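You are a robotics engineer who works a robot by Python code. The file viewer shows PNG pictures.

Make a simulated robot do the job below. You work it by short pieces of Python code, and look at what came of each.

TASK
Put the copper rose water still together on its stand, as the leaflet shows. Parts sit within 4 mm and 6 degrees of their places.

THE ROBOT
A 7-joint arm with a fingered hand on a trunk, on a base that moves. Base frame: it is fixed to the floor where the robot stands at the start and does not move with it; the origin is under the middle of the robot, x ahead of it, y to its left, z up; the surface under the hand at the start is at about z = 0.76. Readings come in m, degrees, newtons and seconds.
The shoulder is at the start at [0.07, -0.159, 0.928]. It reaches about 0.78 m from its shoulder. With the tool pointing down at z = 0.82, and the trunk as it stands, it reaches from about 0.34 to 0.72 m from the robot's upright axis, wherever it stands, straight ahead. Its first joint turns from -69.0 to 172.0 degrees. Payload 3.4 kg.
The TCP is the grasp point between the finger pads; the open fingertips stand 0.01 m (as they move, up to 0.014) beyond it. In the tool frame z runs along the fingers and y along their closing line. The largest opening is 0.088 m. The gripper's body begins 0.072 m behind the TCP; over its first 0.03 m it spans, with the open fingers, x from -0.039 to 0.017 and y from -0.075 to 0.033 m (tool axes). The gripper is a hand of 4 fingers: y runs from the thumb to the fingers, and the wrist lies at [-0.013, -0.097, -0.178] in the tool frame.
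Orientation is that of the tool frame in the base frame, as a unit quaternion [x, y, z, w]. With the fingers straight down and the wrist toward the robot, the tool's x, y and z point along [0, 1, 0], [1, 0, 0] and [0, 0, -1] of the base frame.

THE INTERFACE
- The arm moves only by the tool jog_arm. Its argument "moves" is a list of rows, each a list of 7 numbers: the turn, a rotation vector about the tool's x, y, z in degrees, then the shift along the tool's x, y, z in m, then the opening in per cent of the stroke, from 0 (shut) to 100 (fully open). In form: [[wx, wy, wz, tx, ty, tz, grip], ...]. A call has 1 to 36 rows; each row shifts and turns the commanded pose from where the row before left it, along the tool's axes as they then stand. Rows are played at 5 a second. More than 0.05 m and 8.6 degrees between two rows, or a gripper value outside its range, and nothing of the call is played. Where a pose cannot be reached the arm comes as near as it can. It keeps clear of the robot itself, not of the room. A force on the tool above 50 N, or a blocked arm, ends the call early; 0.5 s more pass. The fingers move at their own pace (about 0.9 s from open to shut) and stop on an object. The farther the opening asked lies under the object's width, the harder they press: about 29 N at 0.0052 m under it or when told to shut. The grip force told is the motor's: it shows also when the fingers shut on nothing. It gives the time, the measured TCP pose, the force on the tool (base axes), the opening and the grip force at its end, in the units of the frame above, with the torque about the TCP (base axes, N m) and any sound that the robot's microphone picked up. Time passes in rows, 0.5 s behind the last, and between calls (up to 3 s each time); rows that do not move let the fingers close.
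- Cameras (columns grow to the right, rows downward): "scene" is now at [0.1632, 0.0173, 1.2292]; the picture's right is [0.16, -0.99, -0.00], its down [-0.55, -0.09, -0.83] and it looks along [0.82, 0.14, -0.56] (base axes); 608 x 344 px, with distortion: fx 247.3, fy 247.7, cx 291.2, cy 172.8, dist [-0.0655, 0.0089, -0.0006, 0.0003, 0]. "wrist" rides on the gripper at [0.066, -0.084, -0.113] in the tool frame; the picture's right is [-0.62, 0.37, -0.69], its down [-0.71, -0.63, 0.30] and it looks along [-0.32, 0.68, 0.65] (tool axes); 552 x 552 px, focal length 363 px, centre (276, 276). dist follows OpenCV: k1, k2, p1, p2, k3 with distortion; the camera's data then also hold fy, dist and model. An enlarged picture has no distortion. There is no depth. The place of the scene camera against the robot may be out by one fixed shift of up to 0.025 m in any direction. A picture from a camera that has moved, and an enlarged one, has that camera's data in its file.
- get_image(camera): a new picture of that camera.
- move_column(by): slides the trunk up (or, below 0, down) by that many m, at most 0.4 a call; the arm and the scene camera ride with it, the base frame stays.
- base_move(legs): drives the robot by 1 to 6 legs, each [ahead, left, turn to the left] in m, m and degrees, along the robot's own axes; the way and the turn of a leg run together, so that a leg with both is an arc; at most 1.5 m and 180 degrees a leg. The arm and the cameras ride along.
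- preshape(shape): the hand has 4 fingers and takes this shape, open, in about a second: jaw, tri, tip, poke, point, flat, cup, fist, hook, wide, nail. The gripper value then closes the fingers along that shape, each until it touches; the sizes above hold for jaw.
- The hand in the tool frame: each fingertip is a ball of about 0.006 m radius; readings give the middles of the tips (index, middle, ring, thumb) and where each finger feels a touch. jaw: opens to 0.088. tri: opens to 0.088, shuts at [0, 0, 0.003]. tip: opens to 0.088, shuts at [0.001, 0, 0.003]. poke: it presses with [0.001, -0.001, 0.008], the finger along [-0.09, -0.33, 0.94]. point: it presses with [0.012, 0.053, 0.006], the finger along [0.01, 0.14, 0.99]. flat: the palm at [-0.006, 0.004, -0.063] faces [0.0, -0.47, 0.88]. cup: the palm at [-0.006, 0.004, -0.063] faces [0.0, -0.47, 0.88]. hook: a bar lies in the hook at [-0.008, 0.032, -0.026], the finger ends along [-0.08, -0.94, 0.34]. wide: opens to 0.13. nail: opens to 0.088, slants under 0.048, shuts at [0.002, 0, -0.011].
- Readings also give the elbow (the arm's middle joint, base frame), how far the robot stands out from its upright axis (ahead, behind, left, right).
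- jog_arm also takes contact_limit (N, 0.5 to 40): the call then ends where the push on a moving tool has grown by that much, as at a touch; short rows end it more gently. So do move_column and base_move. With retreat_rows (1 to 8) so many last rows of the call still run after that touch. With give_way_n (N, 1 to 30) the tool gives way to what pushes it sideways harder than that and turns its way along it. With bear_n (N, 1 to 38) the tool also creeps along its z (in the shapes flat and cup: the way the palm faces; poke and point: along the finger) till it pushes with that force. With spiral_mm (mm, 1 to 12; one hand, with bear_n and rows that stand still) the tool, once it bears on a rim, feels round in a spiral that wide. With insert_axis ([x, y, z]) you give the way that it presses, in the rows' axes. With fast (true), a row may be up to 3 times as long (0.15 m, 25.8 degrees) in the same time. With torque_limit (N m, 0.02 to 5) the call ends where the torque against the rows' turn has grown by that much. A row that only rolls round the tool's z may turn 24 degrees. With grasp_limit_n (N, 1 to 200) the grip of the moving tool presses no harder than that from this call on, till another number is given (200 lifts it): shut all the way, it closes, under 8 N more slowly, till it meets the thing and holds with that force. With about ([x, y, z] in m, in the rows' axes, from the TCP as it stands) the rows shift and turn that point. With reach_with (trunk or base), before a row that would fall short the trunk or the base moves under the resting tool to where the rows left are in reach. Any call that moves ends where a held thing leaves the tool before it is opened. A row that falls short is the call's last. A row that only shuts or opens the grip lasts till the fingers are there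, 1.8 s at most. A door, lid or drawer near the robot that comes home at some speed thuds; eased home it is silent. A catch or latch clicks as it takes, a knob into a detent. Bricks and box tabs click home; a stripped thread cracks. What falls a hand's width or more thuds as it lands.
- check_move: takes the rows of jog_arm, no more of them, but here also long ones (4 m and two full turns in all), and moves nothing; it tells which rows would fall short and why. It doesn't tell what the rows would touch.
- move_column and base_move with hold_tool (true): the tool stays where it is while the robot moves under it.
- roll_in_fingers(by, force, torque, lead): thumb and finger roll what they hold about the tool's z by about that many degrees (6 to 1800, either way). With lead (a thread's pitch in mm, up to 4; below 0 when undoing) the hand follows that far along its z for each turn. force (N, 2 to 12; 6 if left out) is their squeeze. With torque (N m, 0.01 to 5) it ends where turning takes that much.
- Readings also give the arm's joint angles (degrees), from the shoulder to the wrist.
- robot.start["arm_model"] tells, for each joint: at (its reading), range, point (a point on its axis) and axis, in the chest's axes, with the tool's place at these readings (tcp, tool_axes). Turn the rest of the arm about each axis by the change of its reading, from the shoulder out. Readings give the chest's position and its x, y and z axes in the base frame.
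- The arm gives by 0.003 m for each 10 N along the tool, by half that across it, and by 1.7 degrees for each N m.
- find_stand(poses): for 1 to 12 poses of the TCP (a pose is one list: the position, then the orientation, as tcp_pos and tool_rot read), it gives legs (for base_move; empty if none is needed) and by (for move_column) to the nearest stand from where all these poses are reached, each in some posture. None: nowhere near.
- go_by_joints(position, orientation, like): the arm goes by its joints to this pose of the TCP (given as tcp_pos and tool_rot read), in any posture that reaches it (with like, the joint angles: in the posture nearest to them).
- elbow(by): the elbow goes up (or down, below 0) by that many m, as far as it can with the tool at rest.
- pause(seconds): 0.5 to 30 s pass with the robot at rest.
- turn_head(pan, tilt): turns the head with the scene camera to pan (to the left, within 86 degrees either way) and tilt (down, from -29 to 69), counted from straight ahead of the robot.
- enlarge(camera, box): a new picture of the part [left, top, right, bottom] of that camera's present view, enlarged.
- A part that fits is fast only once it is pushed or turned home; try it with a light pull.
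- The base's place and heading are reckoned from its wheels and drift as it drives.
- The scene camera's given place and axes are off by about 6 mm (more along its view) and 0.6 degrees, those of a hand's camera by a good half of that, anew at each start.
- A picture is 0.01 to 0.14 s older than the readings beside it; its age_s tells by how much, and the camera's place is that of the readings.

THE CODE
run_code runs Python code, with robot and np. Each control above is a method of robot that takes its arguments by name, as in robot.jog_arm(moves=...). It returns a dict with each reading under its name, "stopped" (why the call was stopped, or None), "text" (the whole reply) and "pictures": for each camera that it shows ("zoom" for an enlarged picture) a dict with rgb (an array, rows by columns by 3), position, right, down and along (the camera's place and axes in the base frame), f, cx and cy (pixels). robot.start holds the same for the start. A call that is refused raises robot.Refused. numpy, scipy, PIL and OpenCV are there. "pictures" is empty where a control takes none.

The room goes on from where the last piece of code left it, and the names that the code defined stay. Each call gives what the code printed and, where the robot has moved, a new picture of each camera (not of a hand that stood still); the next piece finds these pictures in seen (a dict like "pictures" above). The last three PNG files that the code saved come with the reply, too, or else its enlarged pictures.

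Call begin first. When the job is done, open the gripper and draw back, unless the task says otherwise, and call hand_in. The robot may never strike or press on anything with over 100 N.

Request:
begin()

```text
The code runs in /workdir/runs/start0.
t: 0.0
tcp_pos: [0.5402, -0.1009, 0.9287]
tool_rot: [0.707, 0.707, 0.001, 0.0]
force: [-0.4, 0.7, 1.0]
ft_torque: [0.01, 0.02, 0.0]
opening: 0.0876
grasp_force: 0.0
shape: jaw
fingertips: [[0.0044, 0.0494, 0.0021], [-0.0092, 0.05, 0.0033], [-0.023, 0.05, 0.0003], [0.0004, -0.05, 0.0013]]
joint angles: [148.4, 33.7, 46.2, 98.6, 105.6, 57.4, -126.7]
elbow: [0.2157, -0.2983, 1.125]
trunk travel left (down, up): [-0.55, 0.29]
robot x, y, heading: [-0.003, -0.0009, -0.1]
stands out: [0.604, 0.225, 0.226, 0.375]
chest position: [0.0002, -0.0012, 0.9287]
chest axes: [[1.0, 0.0, -0.0006], [0.0, 1.0, 0.0011], [0.0006, -0.0011, 1.0]]
head pan, tilt: [9.4, 34.2]
at 0 s; pictures: scene, wrist
```

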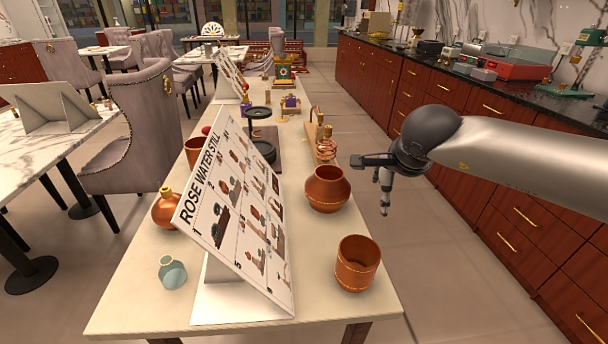

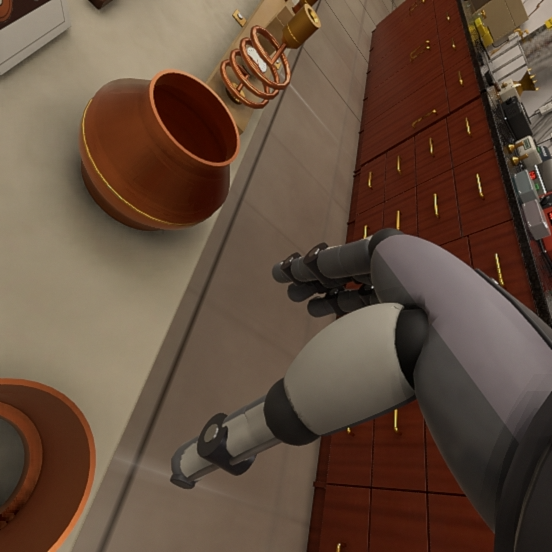

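```python
import numpy as np, json
from PIL import Image
print({k:(v if k!='pictures' else None) for k,v in robot.start.items() if k!='text'})
r=robot.enlarge(camera='scene', box=[160,90,320,330])
print(r['text'])
r=robot.enlarge(camera='scene', box=[130,30,390,180])
r=robot.enlarge(camera='scene', box=[130,150,410,330])
```

```text
{'stopped': None, 't': 0.0, 'tcp_pos': [0.5402, -0.1009, 0.9287], 'tool_rot': [0.707, 0.707, 0.001, 0.0], 'force': [-0.4, 0.7, 1.0], 'ft_torque': [0.01, 0.02, 0.0], 'opening': 0.0876, 'grasp_force': 0.0, 'shape': 'jaw', 'fingertips': [[0.0044, 0.0494, 0.0021], [-0.0092, 0.05, 0.0033], [-0.023, 0.05, 0.0003], [0.0004, -0.05, 0.0013]], 'joint angles': [148.4, 33.7, 46.2, 98.6, 105.6, 57.4, -126.7], 'elbow': [0.2157, -0.2983, 1.125], 'trunk travel left (down, up)': [-0.55, 0.29], 'robot x, y, heading': [-0.003, -0.0009, -0.1], 'stands out': [0.604, 0.225, 0.226, 0.375], 'chest position': [0.0002, -0.0012, 0.9287], 'chest axes': [[1.0, 0.0, -0.0006], [0.0, 1.0, 0.0011], [0.0006, -0.0011, 1.0]], 'head pan, tilt': [9.4, 34.2], 'pictures': None, 'arm_model': {'at': [148.42, 33.72, 46.15, 98.57, 105.55, 57.42, -126.66], 'range': [[-66.0, 170.0], [-23.0, 147.0], [-147.0, 147.0], [2.0, 144.0], [-164.0, 164.0], [-115.0, 115.0], [-172.0, 172.0]], 'point': [[0.0695, -0.0912, 0.0004], [0.0695, -0.1578, 0.0005], [0.106, -0.2043, 0.06], [0.2141, -0.2957, 0.1983], [0.2977, -0.2456, 0.2063], [0.442, -0.1113, 0.181], [0.4751, -0.1114, 0.1371]], 'axis': [[0.0, -1.0, 0.0011], [0.8522, -0.0006, -0.5232], [0.4352, -0.5544, 0.7094], [-0.4134, 0.577, 0.7044], [0.726, 0.6758, -0.1275], [-0.6403, 0.5966, -0.4838], [0.6023, -0.0008, -0.7982]], 'slides': [False, False, False, False, False, False, False], 'tcp': [0.539, -0.0989, 0.0032], 'tool_axes': [[0.0001, 1.0, -0.001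], [1.0, -0.0001, 0.0007], [0.0007, -0.001, -1.0]]}}
1.39 times; it has an f, cx and cy of its own
at 0 s; pictures: 002_zoom.png, 003_zoom.png, 004_zoom.png
```

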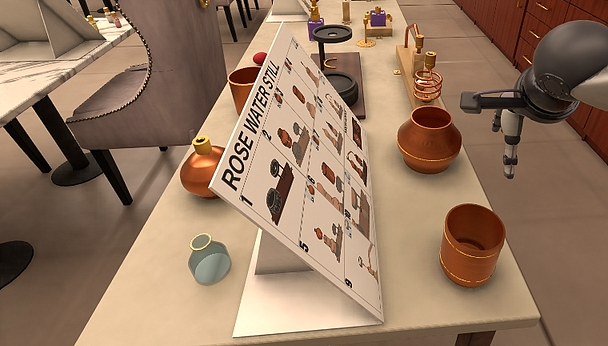

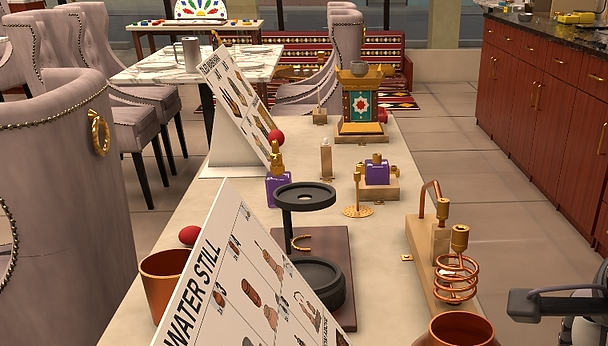

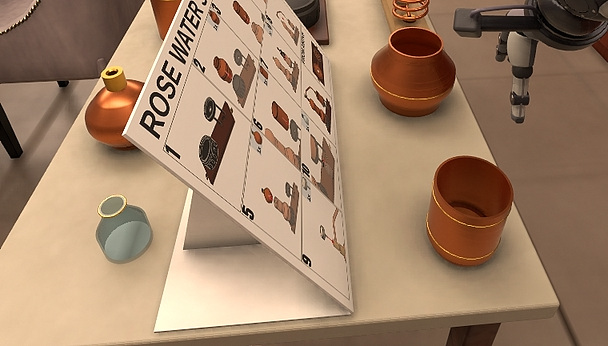

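```python
import cv2
from scipy.spatial.transform import Rotation as Rot
def ray(p,u,v):
    if 'dist' in p and p['dist'] is not None and np.any(np.array(p['dist'])!=0):
        K=np.array([[p['f'],0,p['cx']],[0,p.get('fy',p['f']),p['cy']],[0,0,1]])
        x,y=cv2.undistortPoints(np.array([[[u,v]]],float),K,np.array(p['dist'],float))[0,0]
    else:
        x=(u-p['cx'])/p['f']; y=(v-p['cy'])/p.get('fy',p['f'])
    d=x*np.array(p['right'])+y*np.array(p['down'])+np.array(p['along'])
    return np.array(p['position'],float),d/np.linalg.norm(d)
def onz(p,u,v,z=0.76):
    o,d=ray(p,u,v); return o+d*(z-o[2])/d[2]
def proj(p,X):
    X=np.atleast_2d(X)-np.array(p['position'])
    R=np.array([p['right'],p['down'],p['along']]); c=X@R.T
    if 'dist' in p and p['dist'] is not None:
        K=np.array([[p['f'],0,p['cx']],[0,p.get('fy',p['f']),p['cy']],[0,0,1]])
        return cv2.projectPoints(c,np.zeros(3),np.zeros(3),K,np.array(p['dist'],float))[0][:,0]
    return np.c_[p['cx']+p['f']*c[:,0]/c[:,2],p['cy']+p.get('fy',p['f'])*c[:,1]/c[:,2]]
def tri(obs):
    A=np.zeros((3,3));b=np.zeros(3)
    for p,u,v in obs:
        o,d=ray(p,u,v);M=np.eye(3)-np.outer(d,d);A+=M;b+=M@o
    X=np.linalg.solve(A,b)
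    res=[np.linalg.norm((np.eye(3)-np.outer(ray(p,u,v)[1],ray(p,u,v)[1]))@(X-ray(p,u,v)[0])) for p,u,v in obs]
    return X,np.round(res,4)
def save(p,name,s=1):
    a=p['rgb'] if isinstance(p,dict) else p
    im=Image.fromarray(np.asarray(a).astype(np.uint8))
    if s!=1: im=im.resize((int(im.width*s),int(im.height*s)),Image.LANCZOS)
    im.save(name)
np.set_printoptions(precision=4,suppress=True)
p0=robot.start['pictures']['scene']
print({k:v for k,v in p0.items() if k!='rgb'})
print({k:v for k,v in robot.start['pictures']['wrist'].items() if k!='rgb'})
for n,uv in dict(cornerR=(403,312),cornerL=(84,333),farR=(300,72),farL=(218,72),pot=(327,205),cup=(355,280),bottle=(173,280),onion=(170,222),stand=(262,165)).items(): print(n,onz(p0,*uv))
for n,uv in dict(cab1=(540,330),cab2=(400,160),cab3=(340,85)).items(): print(n,onz(p0,*uv,z=0))
robot.turn_head(pan=-45,tilt=40); a=robot.get_image(camera='scene')['pictures']['scene']; save(a,'a.png',1.5)
robot.turn_head(pan=-86,tilt=40); b=robot.get_image(camera='scene')['pictures']['scene']; save(b,'b.png',1.5)
robot.turn_head(pan=0,tilt=60); c=robot.get_image(camera='scene')['pictures']['scene']; save(c,'c.png',1.5)
```

```text
{'position': array([0.1632, 0.0173, 1.2292]), 'right': array([ 0.1625, -0.9867, -0.0011]), 'down': array([-0.5545, -0.0903, -0.8273]), 'along': array([ 0.8162,  0.135 , -0.5618]), 'f': 247.3, 'cx': 291.2, 'cy': 172.8, 'fy': 247.7, 'dist': array([-0.0655,  0.0089, -0.0006,  0.0003,  0.    ]), 'model': 'radial', 'age_s': 0.018}
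{'position': array([ 0.458 , -0.0357,  1.0406]), 'right': array([ 0.3704, -0.6197,  0.6919]), 'down': array([-0.6294, -0.7152, -0.3037]), 'along': array([ 0.6831, -0.3231, -0.655 ]), 'f': 363.0, 'cx': 276.0, 'cy': 276.0, 'age_s': 0.05}
cornerR [ 0.4191 -0.1532  0.76  ]
cornerL [0.2798 0.4144 0.76  ]
farR [2.3851 0.3066 0.76  ]
farL [2.2945 1.0209 0.76  ]
pot [0.7008 0.0033 0.76  ]
cup [ 0.4745 -0.0656  0.76  ]
bottle [0.4101 0.31   0.76  ]
onion [0.564  0.4097 0.76  ]
stand [0.8767 0.2402 0.76  ]
cab1 [ 0.8215 -1.0765  0.    ]
cab2 [ 2.3359 -0.6926  0.    ]
cab3 [ 5.0049 -0.1183  0.    ]
at 5 s; pictures: scene, wrist, a.png, b.png, c.png
```

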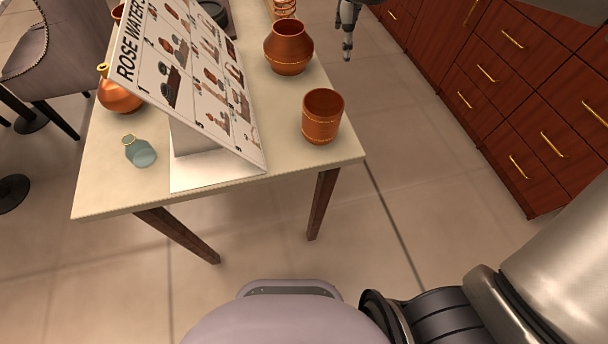

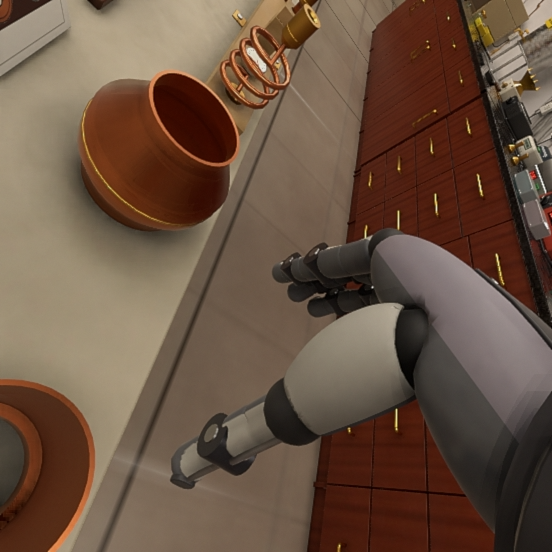

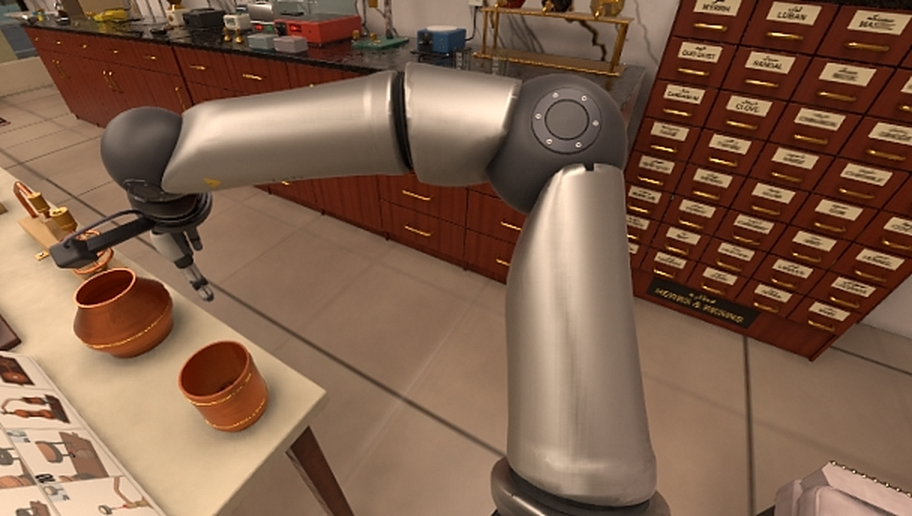

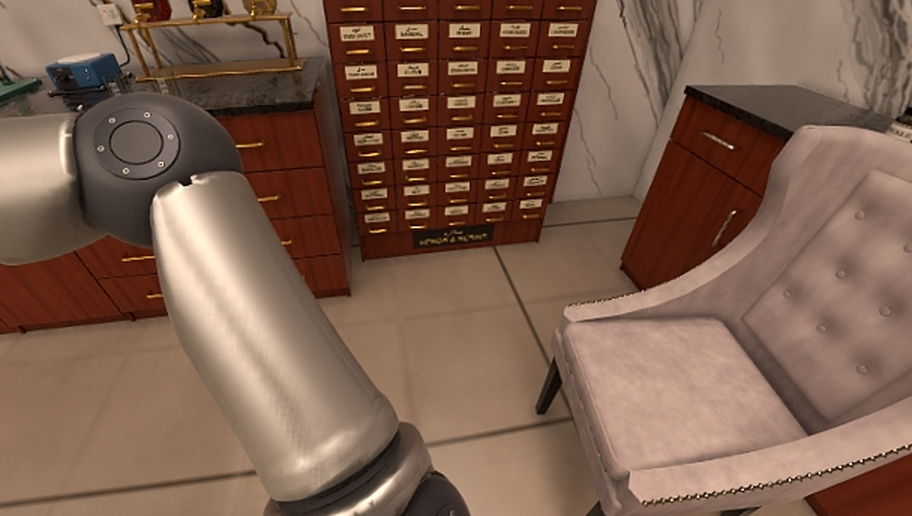

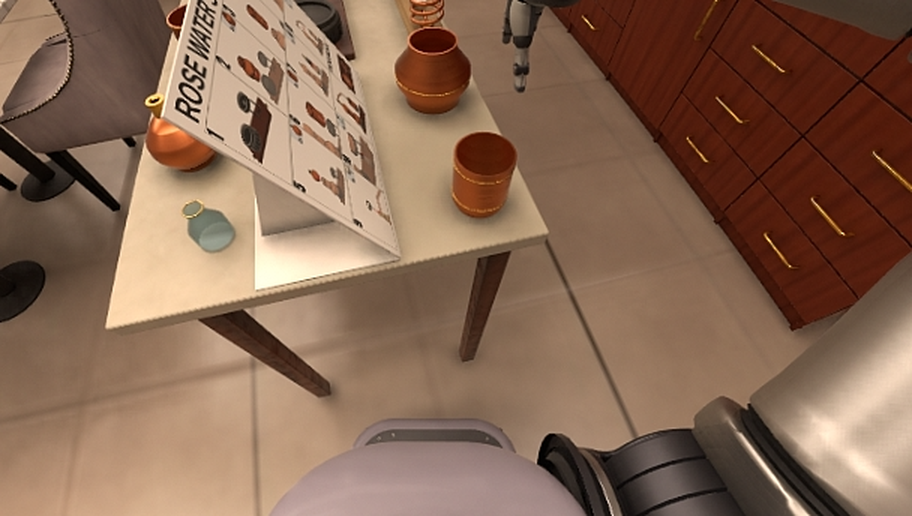

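```python
th=np.radians(13.4); U=np.array([np.cos(th),np.sin(th),0]); N=np.array([-np.sin(th),np.cos(th),0])
def un(X): return np.array([X@U,X@N,X[2]])
for n,(uv,z) in dict(leg=((540,412),0),seatfar=((565,310),0.5),seatnear=((625,480),0.5),cabend=((350,296),0),cabend2=((170,318),0),chest=((362,260),0),chest2=((540,240),0),cabR=((622,268),0)).items():
    X=onz(b,uv[0]/1.5,uv[1]/1.5,z); print(n,X,un(X))
for n,(uv,z) in dict(cR=((548,235),.76),cL=((106,326),.76),legR=((467,360),0),legL=((325,393),0),cab=((793,328),0),cab2=((610,80),0)).items():
    X=onz(c,uv[0]/1.5,uv[1]/1.5,z); print(n,X,un(X))
r=robot.move_column(by=0.25); print(r['text'])
robot.turn_head(pan=15,tilt=45)
a=robot.get_image(camera='scene')['pictures']['scene']; save(a,'a.png',2)
```

```text
leg [-0.2532 -0.7609 -0.    ] [-0.4226 -0.6815 -0.    ]
seatfar [-0.2282 -0.7804  0.5   ] [-0.4029 -0.7063  0.5   ]
seatnear [-0.2632 -0.3692  0.5   ] [-0.3416 -0.2981  0.5   ]
cabend [ 0.5403 -1.2643  0.    ] [ 0.2326 -1.3551  0.    ]
cabend2 [ 1.3106 -1.0651  0.    ] [ 1.0281 -1.3398  0.    ]
chest [ 0.5427 -1.5201  0.    ] [ 0.1757 -1.6044  0.    ]
chest2 [-0.3881 -1.7574  0.    ] [-0.7848 -1.6196  0.    ]
cabR [-0.7733 -1.5529  0.    ] [-1.1121 -1.3314  0.    ]
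cR [ 0.415  -0.1546  0.76  ] [ 0.3679 -0.2466  0.76  ]
cL [0.2808 0.4152 0.76  ] [0.3694 0.3388 0.76  ]
legR [ 0.4426 -0.0972  0.    ] [ 0.408  -0.1971  0.    ]
legL [0.3388 0.3452 0.    ] [0.4096 0.2573 0.    ]
cab [ 0.5322 -1.2522  0.    ] [ 0.2276 -1.3414  0.    ]
cab2 [ 1.9066 -0.921   0.    ] [ 1.6412 -1.3378  0.    ]
t: 8.7
tcp_pos: [0.5395, -0.1017, 1.1779]
tool_rot: [0.707, 0.707, 0.001, -0.001]
force: [0.7, -0.1, 0.1]
ft_torque: [0.06, -0.01, 0.0]
opening: 0.0876
grasp_force: 0.1
shape: jaw
fingertips: [[0.0044, 0.0494, 0.0021], [-0.0092, 0.05, 0.0033], [-0.023, 0.05, 0.0003], [0.0004, -0.05, 0.0013]]
joint angles: [148.4, 33.7, 46.0, 98.5, 105.6, 57.3, -126.8]
elbow: [0.217, -0.2954, 1.3748]
trunk travel left (down, up): [-0.8, 0.04]
robot x, y, heading: [-0.003, -0.0009, -0.1]
stands out: [0.604, 0.225, 0.226, 0.375]
chest position: [0.0003, -0.0023, 1.178]
chest axes: [[1.0, 0.0, -0.0006], [0.0, 1.0, 0.0011], [0.0006, -0.0011, 1.0]]
head pan, tilt: [-0.1, 60.0]
at 10 s; pictures: scene, wrist, a.png
```

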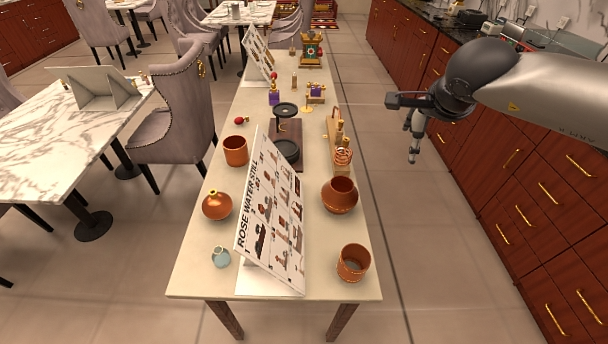

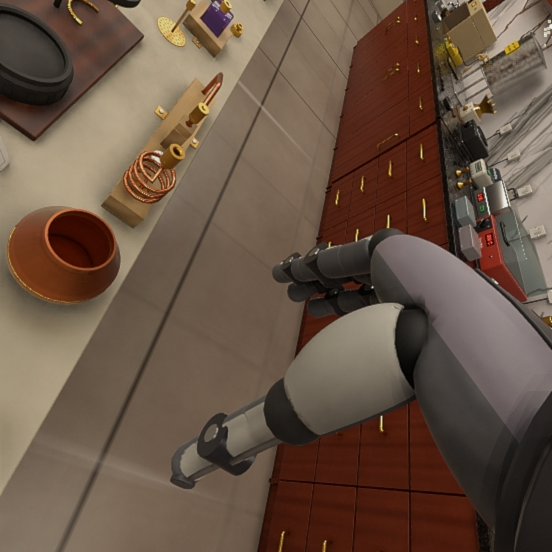

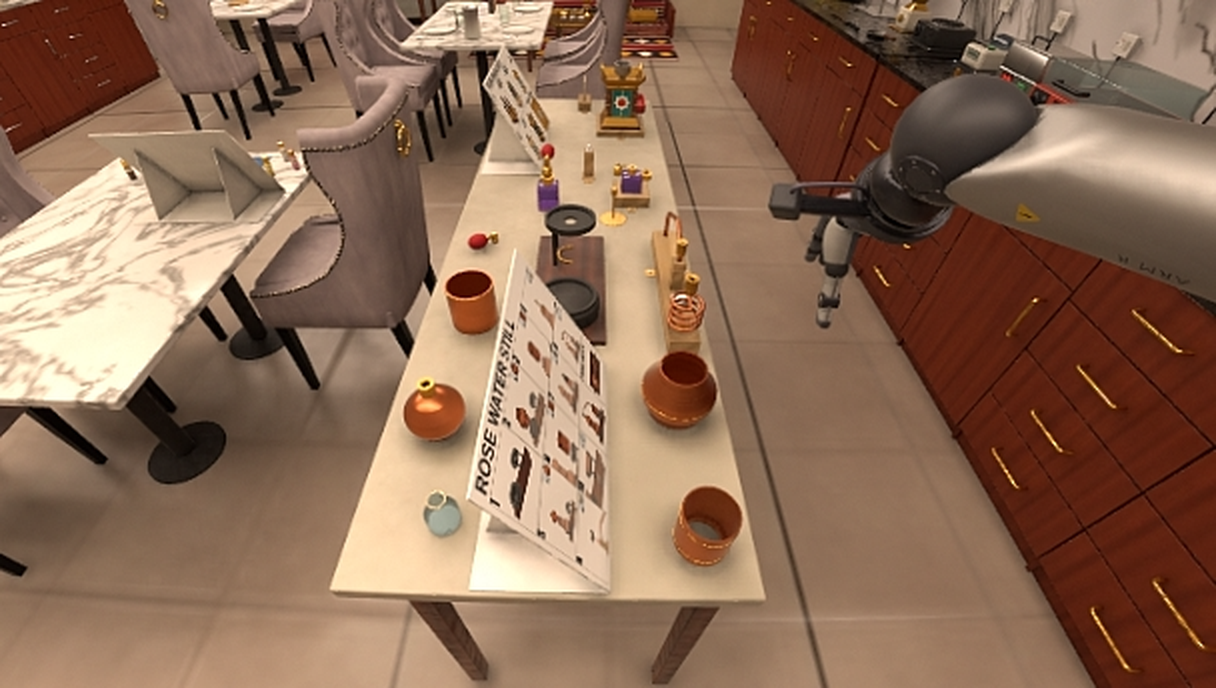

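```python
r=robot.base_move(legs=[[0.02,0,13.4],[0,-0.72,0]]); print(r['stopped'],r['robot x, y, heading'])
if not r['stopped']:
    r=robot.base_move(legs=[[0.62,0,0],[0,0,90]]); print(r['text'])
robot.turn_head(pan=0,tilt=45)
```

```text
None [0.1795, -0.6862, 13.1]
t: 21.8
tcp_pos: [0.7647, 0.0056, 1.1791]
tool_rot: [-0.109, 0.994, -0.002, -0.001]
force: [0.3, -1.2, -0.3]
ft_torque: [0.03, 0.01, -0.03]
opening: 0.0876
grasp_force: 0.0
shape: jaw
fingertips: [[0.0044, 0.0494, 0.0021], [-0.0092, 0.05, 0.0033], [-0.023, 0.05, 0.0003], [0.0004, -0.05, 0.0013]]
joint angles: [148.4, 33.6, 46.2, 98.4, 105.8, 57.5, -126.8]
elbow: [1.0268, -0.2683, 1.373]
trunk travel left (down, up): [-0.799, 0.041]
robot x, y, heading: [0.7827, -0.5452, 102.6]
stands out: [0.604, 0.245, 0.233, 0.374]
chest position: [0.7835, -0.5438, 1.1772]
chest axes: [[-0.2167, 0.9762, -0.0007], [-0.9762, -0.2167, 0.0008], [0.0007, 0.0009, 1.0]]
head pan, tilt: [15.1, 45.1]
at 23 s; pictures: scene, wrist
```

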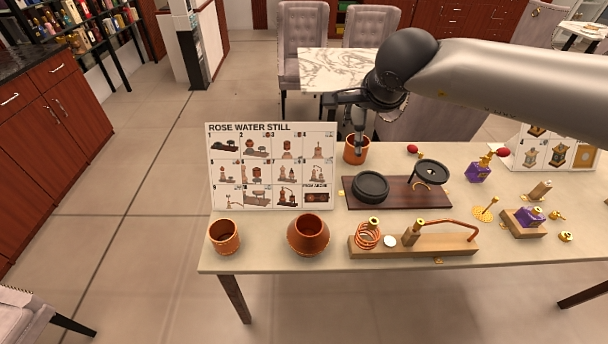

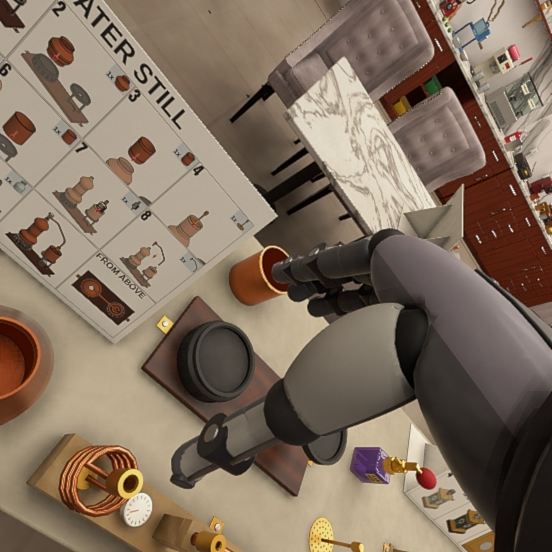

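```python
r=robot.base_move(legs=[[0.12,0.12,0]]); print(r['stopped'],r['robot x, y, heading'])
robot.turn_head(pan=0,tilt=45)
s=robot.get_image(camera='scene')['pictures']['scene']; save(s,'a.png',2)
```

```text
None [0.6446, -0.4543, 102.5]
at 26 s; pictures: scene, wrist, a.png
```

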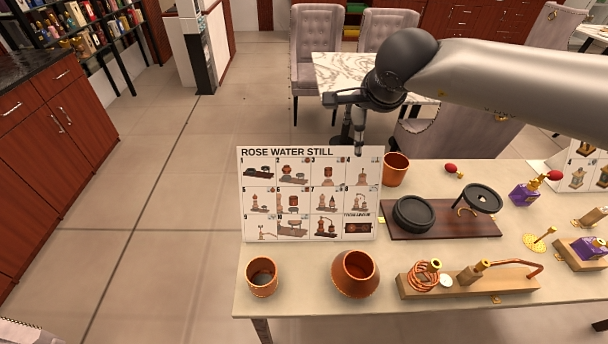

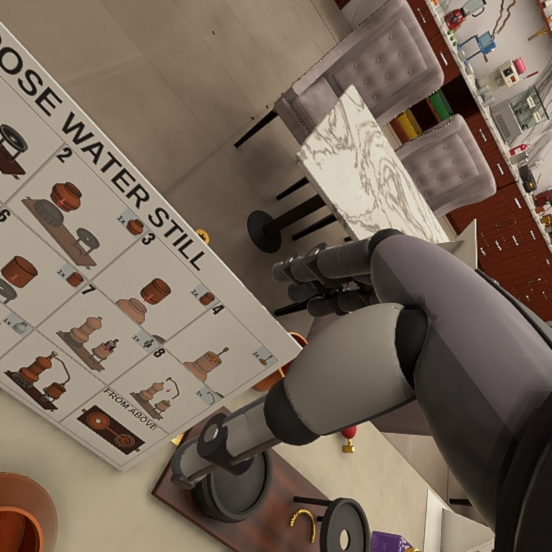

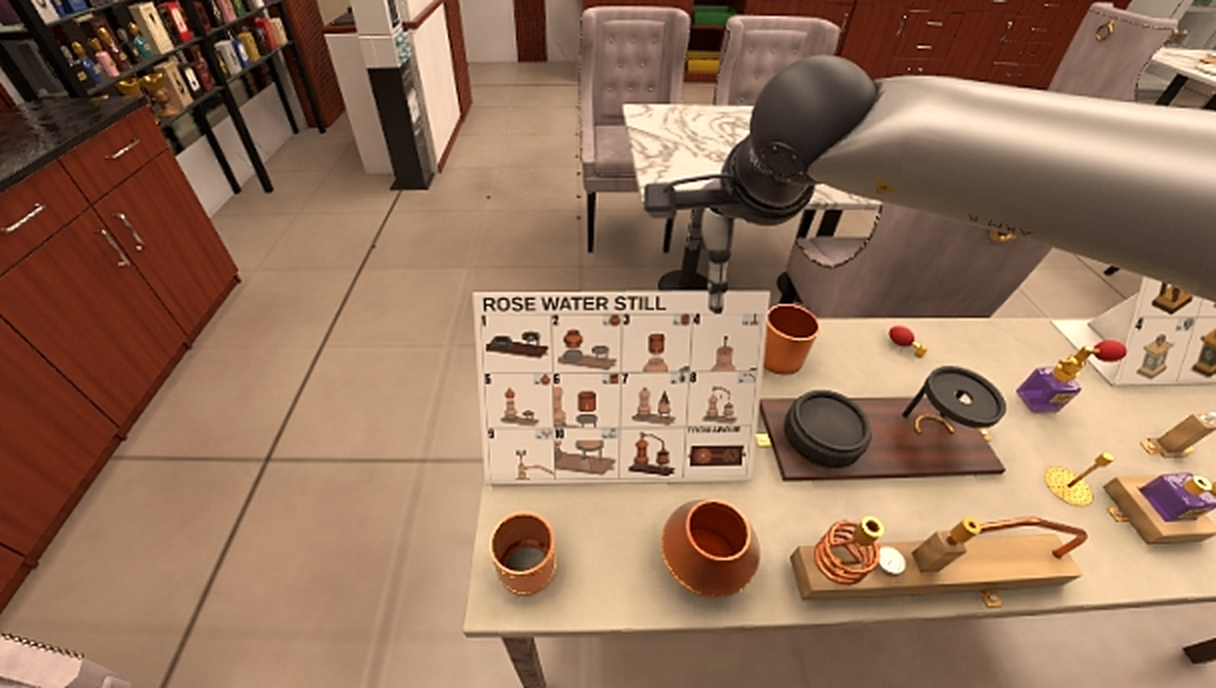

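```python
def zoom(cam,box):
    r=robot.enlarge(camera=cam,box=[int(round(x)) for x in box]); return r['pictures']['zoom']
def grid(ims,cols):
    h=max(i.shape[0] for i in ims);w=max(i.shape[1] for i in ims)
    rows=(len(ims)+cols-1)//cols
    G=np.zeros((rows*h,cols*w,3),np.uint8)
    for k,i in enumerate(ims): G[(k//cols)*h:(k//cols)*h+i.shape[0],(k%cols)*w:(k%cols)*w+i.shape[1]]=i
    return G
z1=zoom('scene',[236,152,316,197]); z2=zoom('scene',[304,152,384,197]); z3=zoom('scene',[236,197,316,242]); z4=zoom('scene',[304,197,384,242])
save(grid([z1['rgb'],z2['rgb'],z3['rgb'],z4['rgb']],2),'a.png',1.5)
```

```text
at 26 s; pictures: a.png
```

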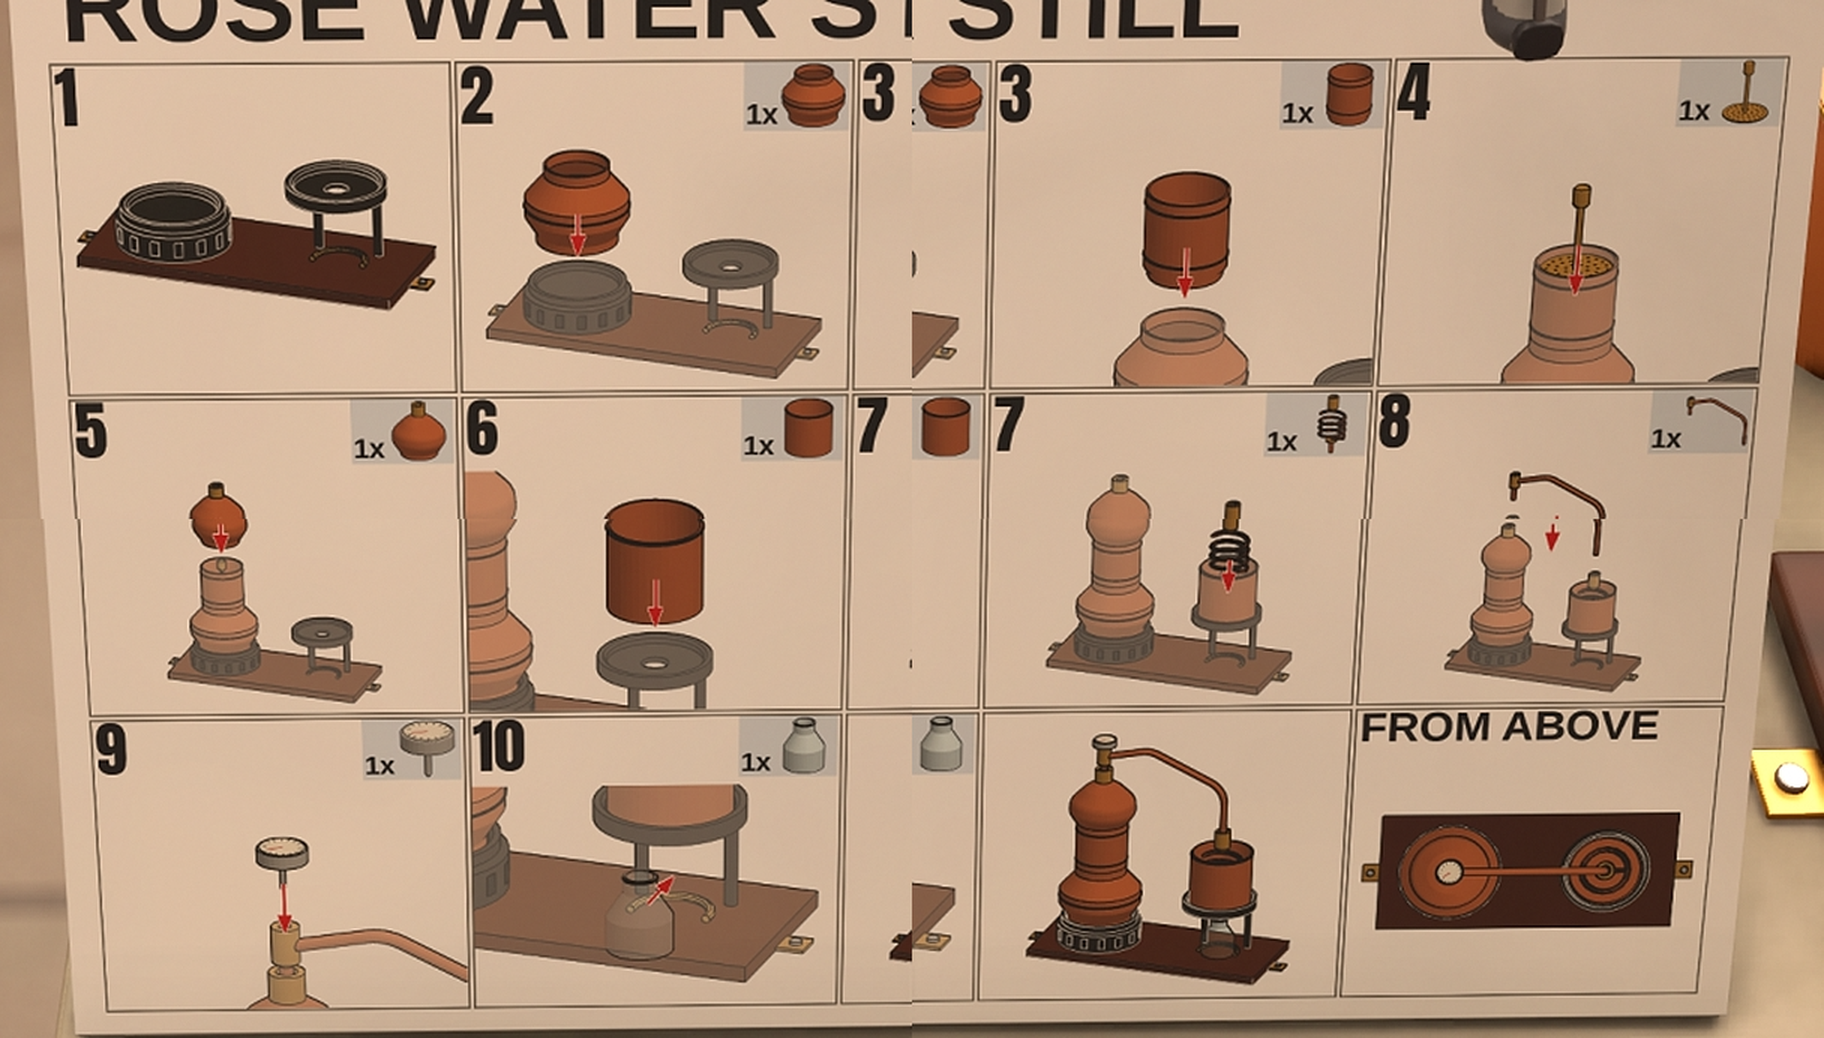

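```python
z1=zoom('scene',[385,245,485,310]); z2=zoom('scene',[455,245,555,310]); z3=zoom('scene',[375,175,515,250]); z4=zoom('scene',[500,205,600,265])
save(grid([z1['rgb'],z2['rgb'],z3['rgb'],z4['rgb']],2),'a.png',1.5)
z1=zoom('scene',[230,250,300,302]); z2=zoom('scene',[320,245,390,302]); z3=zoom('scene',[365,148,425,192]); z4=zoom('scene',[305,213,385,241])
save(grid([z1['rgb'],z2['rgb'],z3['rgb'],z4['rgb']],2),'b.png',1.5)
```

```text
at 26 s; pictures: a.png, b.png
```

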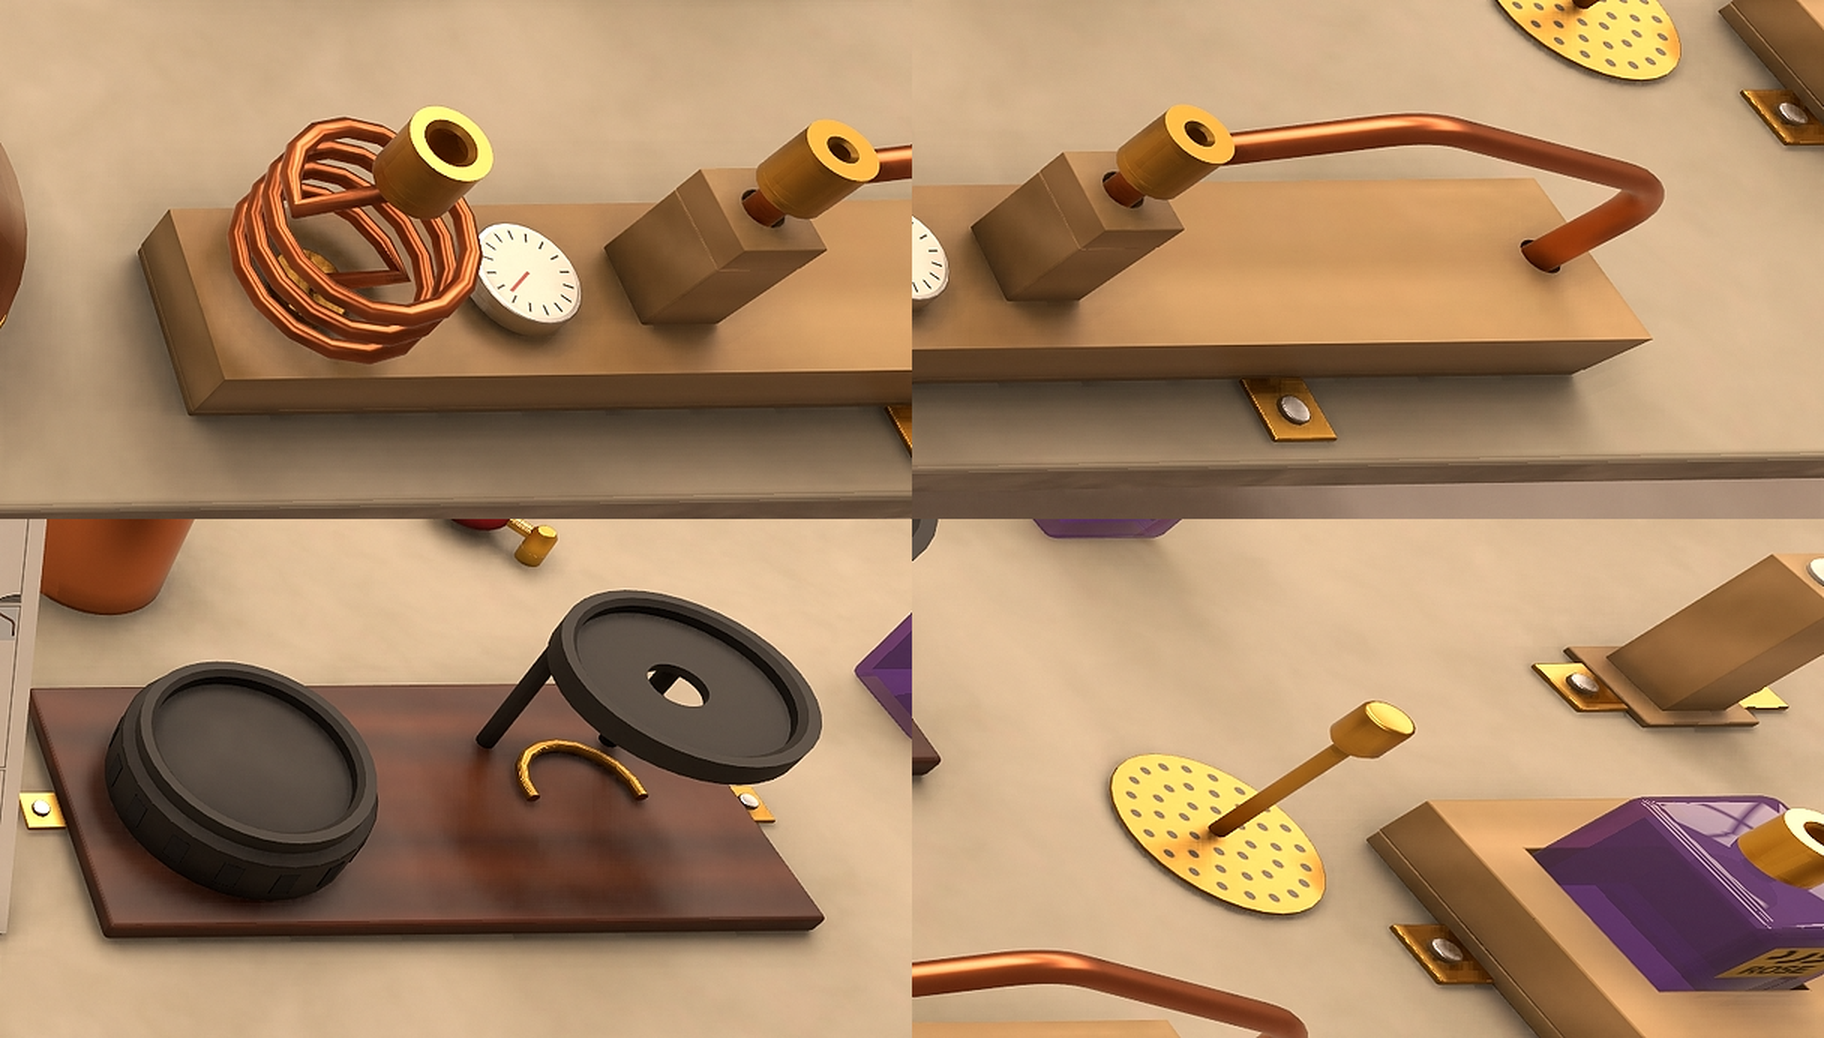

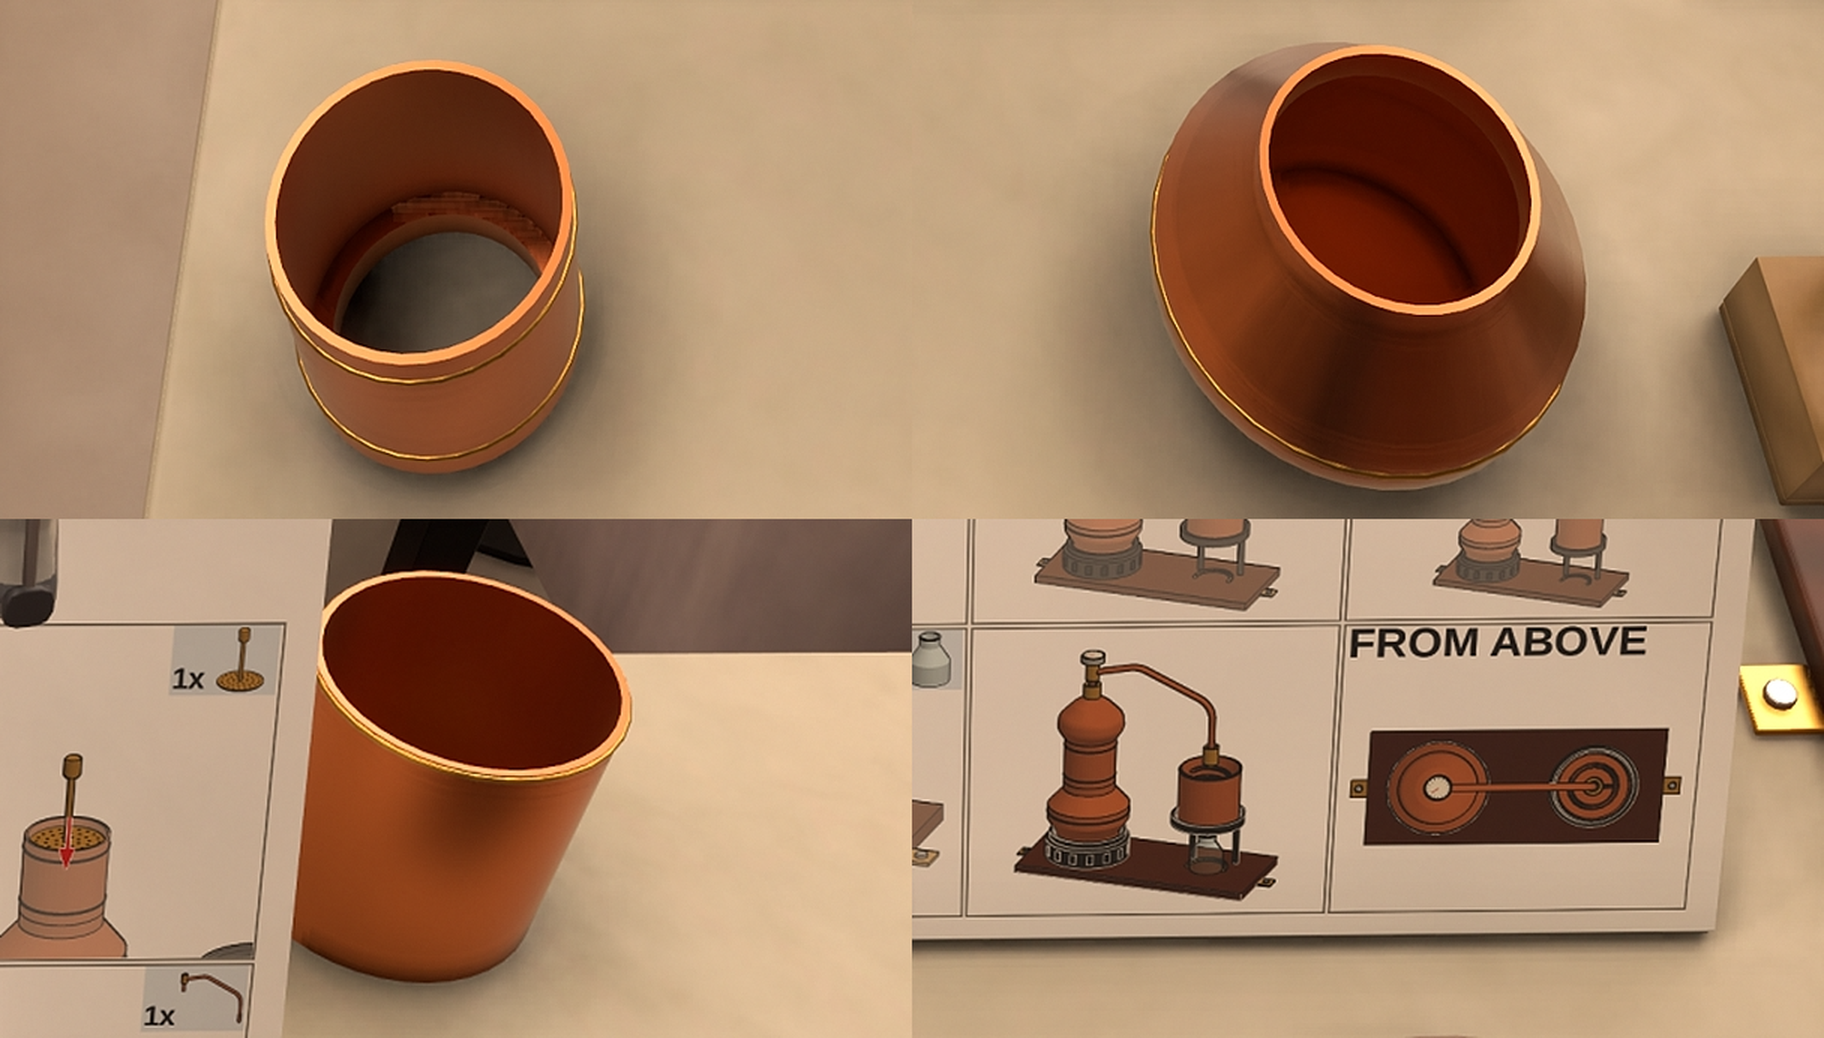

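```python
from scipy.optimize import least_squares
from scipy.spatial.transform import Slerp
class G: pass
g=G(); g.R=np.array([U,N,[0,0,1]]); g.t=np.zeros(3)   # table = R@base + t
g.grip=100; g.last=None
def T(X): return np.asarray(X)@g.R.T+g.t
def B(X): return (np.asarray(X)-g.t)@g.R
def upd(r): g.last=r; return r
def rd(): return upd(robot.pause(seconds=0.5))
def pose(r=None):
    r=r or g.last
    return T(np.array(r['tcp_pos'])), g.R@Rot.from_quat(r['tool_rot']).as_matrix()
def ori(yaw=0,pitch=0,roll=0):
    # yaw 0: tool y along +n, z down. pitch>0: fingers lean forward (about tool x). roll: about tool y
    R0=np.array([[-1,0,0],[0,1,0],[0,0,-1.]]).T
    return Rot.from_euler('z',yaw,degrees=True).as_matrix()@R0@Rot.from_euler('x',-pitch,degrees=True).as_matrix()@Rot.from_euler('y',roll,degrees=True).as_matrix()
def rows_to(P0,R0,P1,R1,grip,step=0.03,astep=7,ease=True):
    rv=Rot.from_matrix(R0.T@R1).as_rotvec(); d=P1-P0
    n=max(1,int(np.ceil(np.linalg.norm(d)/step)),int(np.ceil(np.degrees(np.linalg.norm(rv))/astep)))
    w=[1.]*n
    if ease and n>=2: w=[0.35,0.65]+[1.]*(n-2)+[0.65,0.35]
    w=np.array(w)/sum(w); rows=[];Rc=R0.copy()
    for k in w:
        rows.append([*np.degrees(rv*k),*(Rc.T@(d*k)),grip]); Rc=Rc@Rot.from_rotvec(rv*k).as_matrix()
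    return [[float(x) for x in r] for r in rows]
def brief(r):
    P,R=pose(r)
    print('  P',P,'z',R[:,2].round(3),'y',R[:,1].round(3),'F',(g.R@np.array(r['force'])).round(1),'op',r['opening'],'gf',r['grasp_force'],'stop',r['stopped'],{k:v for k,v in r.items() if k not in KN})
KN=set(robot.start.keys())|{'text','pictures'}
def go(P=None,R=None,grip=None,step=0.03,astep=7,quiet=False,ease=True,**kw):
    P0,R0=pose(); P=P0 if P is None else np.array(P,float); R=R0 if R is None else R
    if grip is not None: g.grip=grip
    rows=rows_to(P0,R0,P,R,g.grip,step,astep,ease)
    for i in range(0,len(rows),36):
        r=upd(robot.jog_arm(moves=rows[i:i+36],**kw))
        if r['stopped']: break
    if not quiet or r['stopped']: brief(r)
    return r
def chk(P,R):
    P0,R0=pose(); rows=rows_to(P0,R0,np.array(P,float),R,g.grip,0.04,8,False)
    print(robot.check_move(moves=rows[:36])['text'])
r=upd(robot.base_move(legs=[[0,-0.18,0.8]])); print(r['robot x, y, heading'],T([*r['robot x, y, heading'][:2],0])); brief(r)
P,R=pose()
r=go([0.80,-0.15,1.18],ori(20)); print(r['text'])
r=go([0.80,-0.15,1.18],ori(20)); print(r['text'])
```

```text
[0.8195, -0.4127, 103.0] [ 0.7015 -0.5914  0.    ]
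  P [ 0.8054 -0.0521  1.179 ] z [-0.004 -0.002 -1.   ] y [ 0.003  1.    -0.002] F [-1.1  0.4 -0.4] op 0.0876 gf 0.0 stop None {}
  P [ 0.7978 -0.1506  1.1804] z [-0.002 -0.004 -1.   ] y [-0.343  0.939 -0.003] F [-0.5 -0.3 -0.3] op 0.0876 gf 0.1 stop None {"joints allow a turn about the tool's z of": [170.0, -20.0]}
t: 30.2
tcp_pos: [0.811, 0.0384, 1.1804]
tool_rot: [-0.288, 0.958, -0.002, -0.001]
force: [-0.4, -0.4, -0.3]
ft_torque: [-0.03, 0.02, -0.01]
opening: 0.0876
grasp_force: 0.1
shape: jaw
fingertips: [[0.0044, 0.0494, 0.0021], [-0.0092, 0.05, 0.0033], [-0.023, 0.05, 0.0003], [0.0004, -0.05, 0.0013]]
joint angles: [153.5, 52.2, 54.3, 119.1, 106.2, 60.8, -139.3]
elbow: [1.1346, -0.1648, 1.3409]
joints allow a turn about the tool's z of: [170.0, -20.0]
trunk travel left (down, up): [-0.799, 0.041]
robot x, y, heading: [0.8196, -0.4127, 103.0]
stands out: [0.507, 0.241, 0.253, 0.44]
chest position: [0.8199, -0.4128, 1.1755]
chest axes: [[-0.2286, 0.9735, -0.0003], [-0.9735, -0.2286, 0.0012], [0.0011, 0.0006, 1.0]]
head pan, tilt: [-0.1, 45.1]
  P [ 0.7995 -0.1492  1.1813] z [ 0.006  0.006 -1.   ] y [-0.345  0.938  0.004] F [-0.4 -0.1  0.4] op 0.0876 gf 0.2 stop None {"joints allow a turn about the tool's z of": [170.0, -20.0]}
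t: 30.8
tcp_pos: [0.8123, 0.0401, 1.1813]
tool_rot: [-0.289, 0.957, 0.003, 0.003]
force: [-0.4, -0.2, 0.4]
ft_torque: [0.01, 0.01, -0.01]
opening: 0.0876
grasp_force: 0.2
shape: jaw
fingertips: [[0.0044, 0.0494, 0.0021], [-0.0092, 0.05, 0.0033], [-0.023, 0.05, 0.0003], [0.0004, -0.05, 0.0013]]
joint angles: [153.7, 52.4, 54.1, 119.3, 105.6, 60.8, -139.4]
elbow: [1.1392, -0.1615, 1.3378]
joints allow a turn about the tool's z of: [170.0, -20.0]
trunk travel left (down, up): [-0.799, 0.041]
robot x, y, heading: [0.8196, -0.4127, 103.0]
stands out: [0.508, 0.241, 0.253, 0.441]
chest position: [0.8201, -0.4128, 1.1755]
chest axes: [[-0.2286, 0.9735, -0.0003], [-0.9735, -0.2286, 0.0013], [0.0012, 0.0006, 1.0]]
head pan, tilt: [-0.1, 45.1]
at 31 s; pictures: scene, wrist
```

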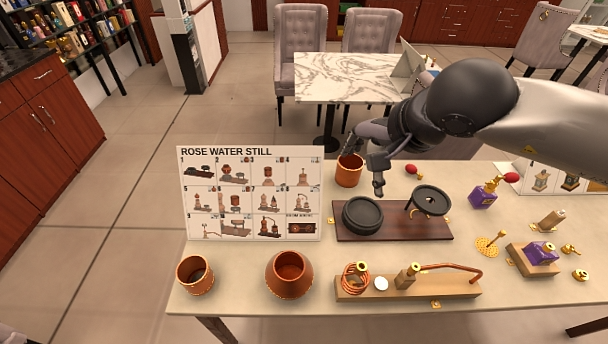

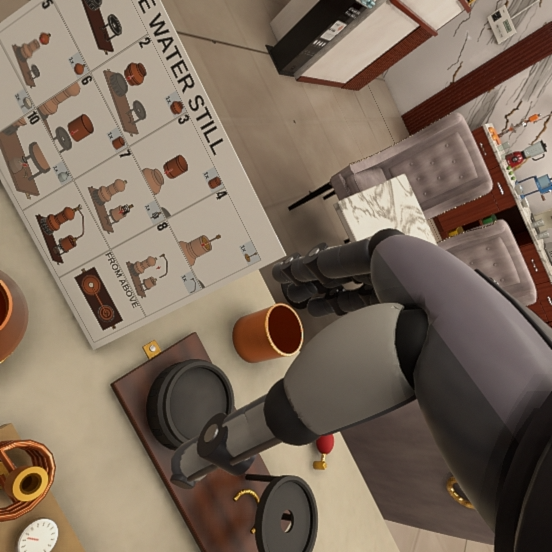

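```python
def rv(R): return np.degrees(Rot.from_matrix(R@ori(20).T).as_rotvec())
for i in range(3):
    r=rd(); P,R=pose(); print('pause',P,rv(R),r['joint angles'])
for i in range(3):
    r=upd(robot.jog_arm(moves=[[0,0,0,0,0,0,100]])); P,R=pose(); print('zero',P,rv(R),r['joint angles'])
for i in range(4):
    r=upd(robot.jog_arm(moves=[[0,0,0,0,0,-0.01,100],[0,0,0,0,0,0.01,100],[0,0,0,0,0,0,100]])); P,R=pose(); print('updown',P,rv(R),r['joint angles'])
    w=r['pictures'].get('wrist')
    if w is not None: print('   cam in tool',R.T@(T(w['position'])-P), R.T@g.R@w['along'])
print(r['pictures'].keys())
```

```text
pause [ 0.7995 -0.1491  1.1813] [ 0.3697 -0.438   0.2071] [153.7, 52.4, 54.1, 119.3, 105.6, 60.8, -139.4]
pause [ 0.7995 -0.1491  1.1813] [ 0.3697 -0.438   0.2071] [153.7, 52.4, 54.1, 119.3, 105.6, 60.8, -139.4]
pause [ 0.7995 -0.1491  1.1813] [ 0.3697 -0.438   0.2071] [153.7, 52.4, 54.1, 119.3, 105.6, 60.8, -139.4]
zero [ 0.7995 -0.1491  1.1813] [ 0.3697 -0.438   0.2071] [153.7, 52.4, 54.1, 119.3, 105.6, 60.8, -139.4]
zero [ 0.7995 -0.1491  1.1813] [ 0.3697 -0.438   0.2071] [153.7, 52.4, 54.1, 119.3, 105.6, 60.8, -139.4]
zero [ 0.7995 -0.1491  1.1813] [ 0.3697 -0.438   0.2071] [153.7, 52.4, 54.1, 119.3, 105.6, 60.8, -139.4]
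updown [ 0.7994 -0.1503  1.18  ] [ 0.3697 -0.438   0.2071] [153.8, 52.6, 54.1, 119.6, 105.5, 60.9, -139.3]
updown [ 0.7986 -0.1508  1.1817] [ 0.3697 -0.438   0.2071] [153.7, 52.4, 54.2, 119.4, 105.6, 60.9, -139.3]
updown [ 0.7978 -0.1495  1.1796] [ 0.3697 -0.438   0.2071] [153.6, 52.3, 54.3, 119.4, 105.4, 60.8, -139.1]
updown [ 0.7982 -0.1497  1.1799] [ 0.3697 -0.438   0.2071] [153.6, 52.4, 54.3, 119.5, 105.5, 60.9, -139.2]
dict_keys([])
at 37 s; pictures: scene, wrist
```

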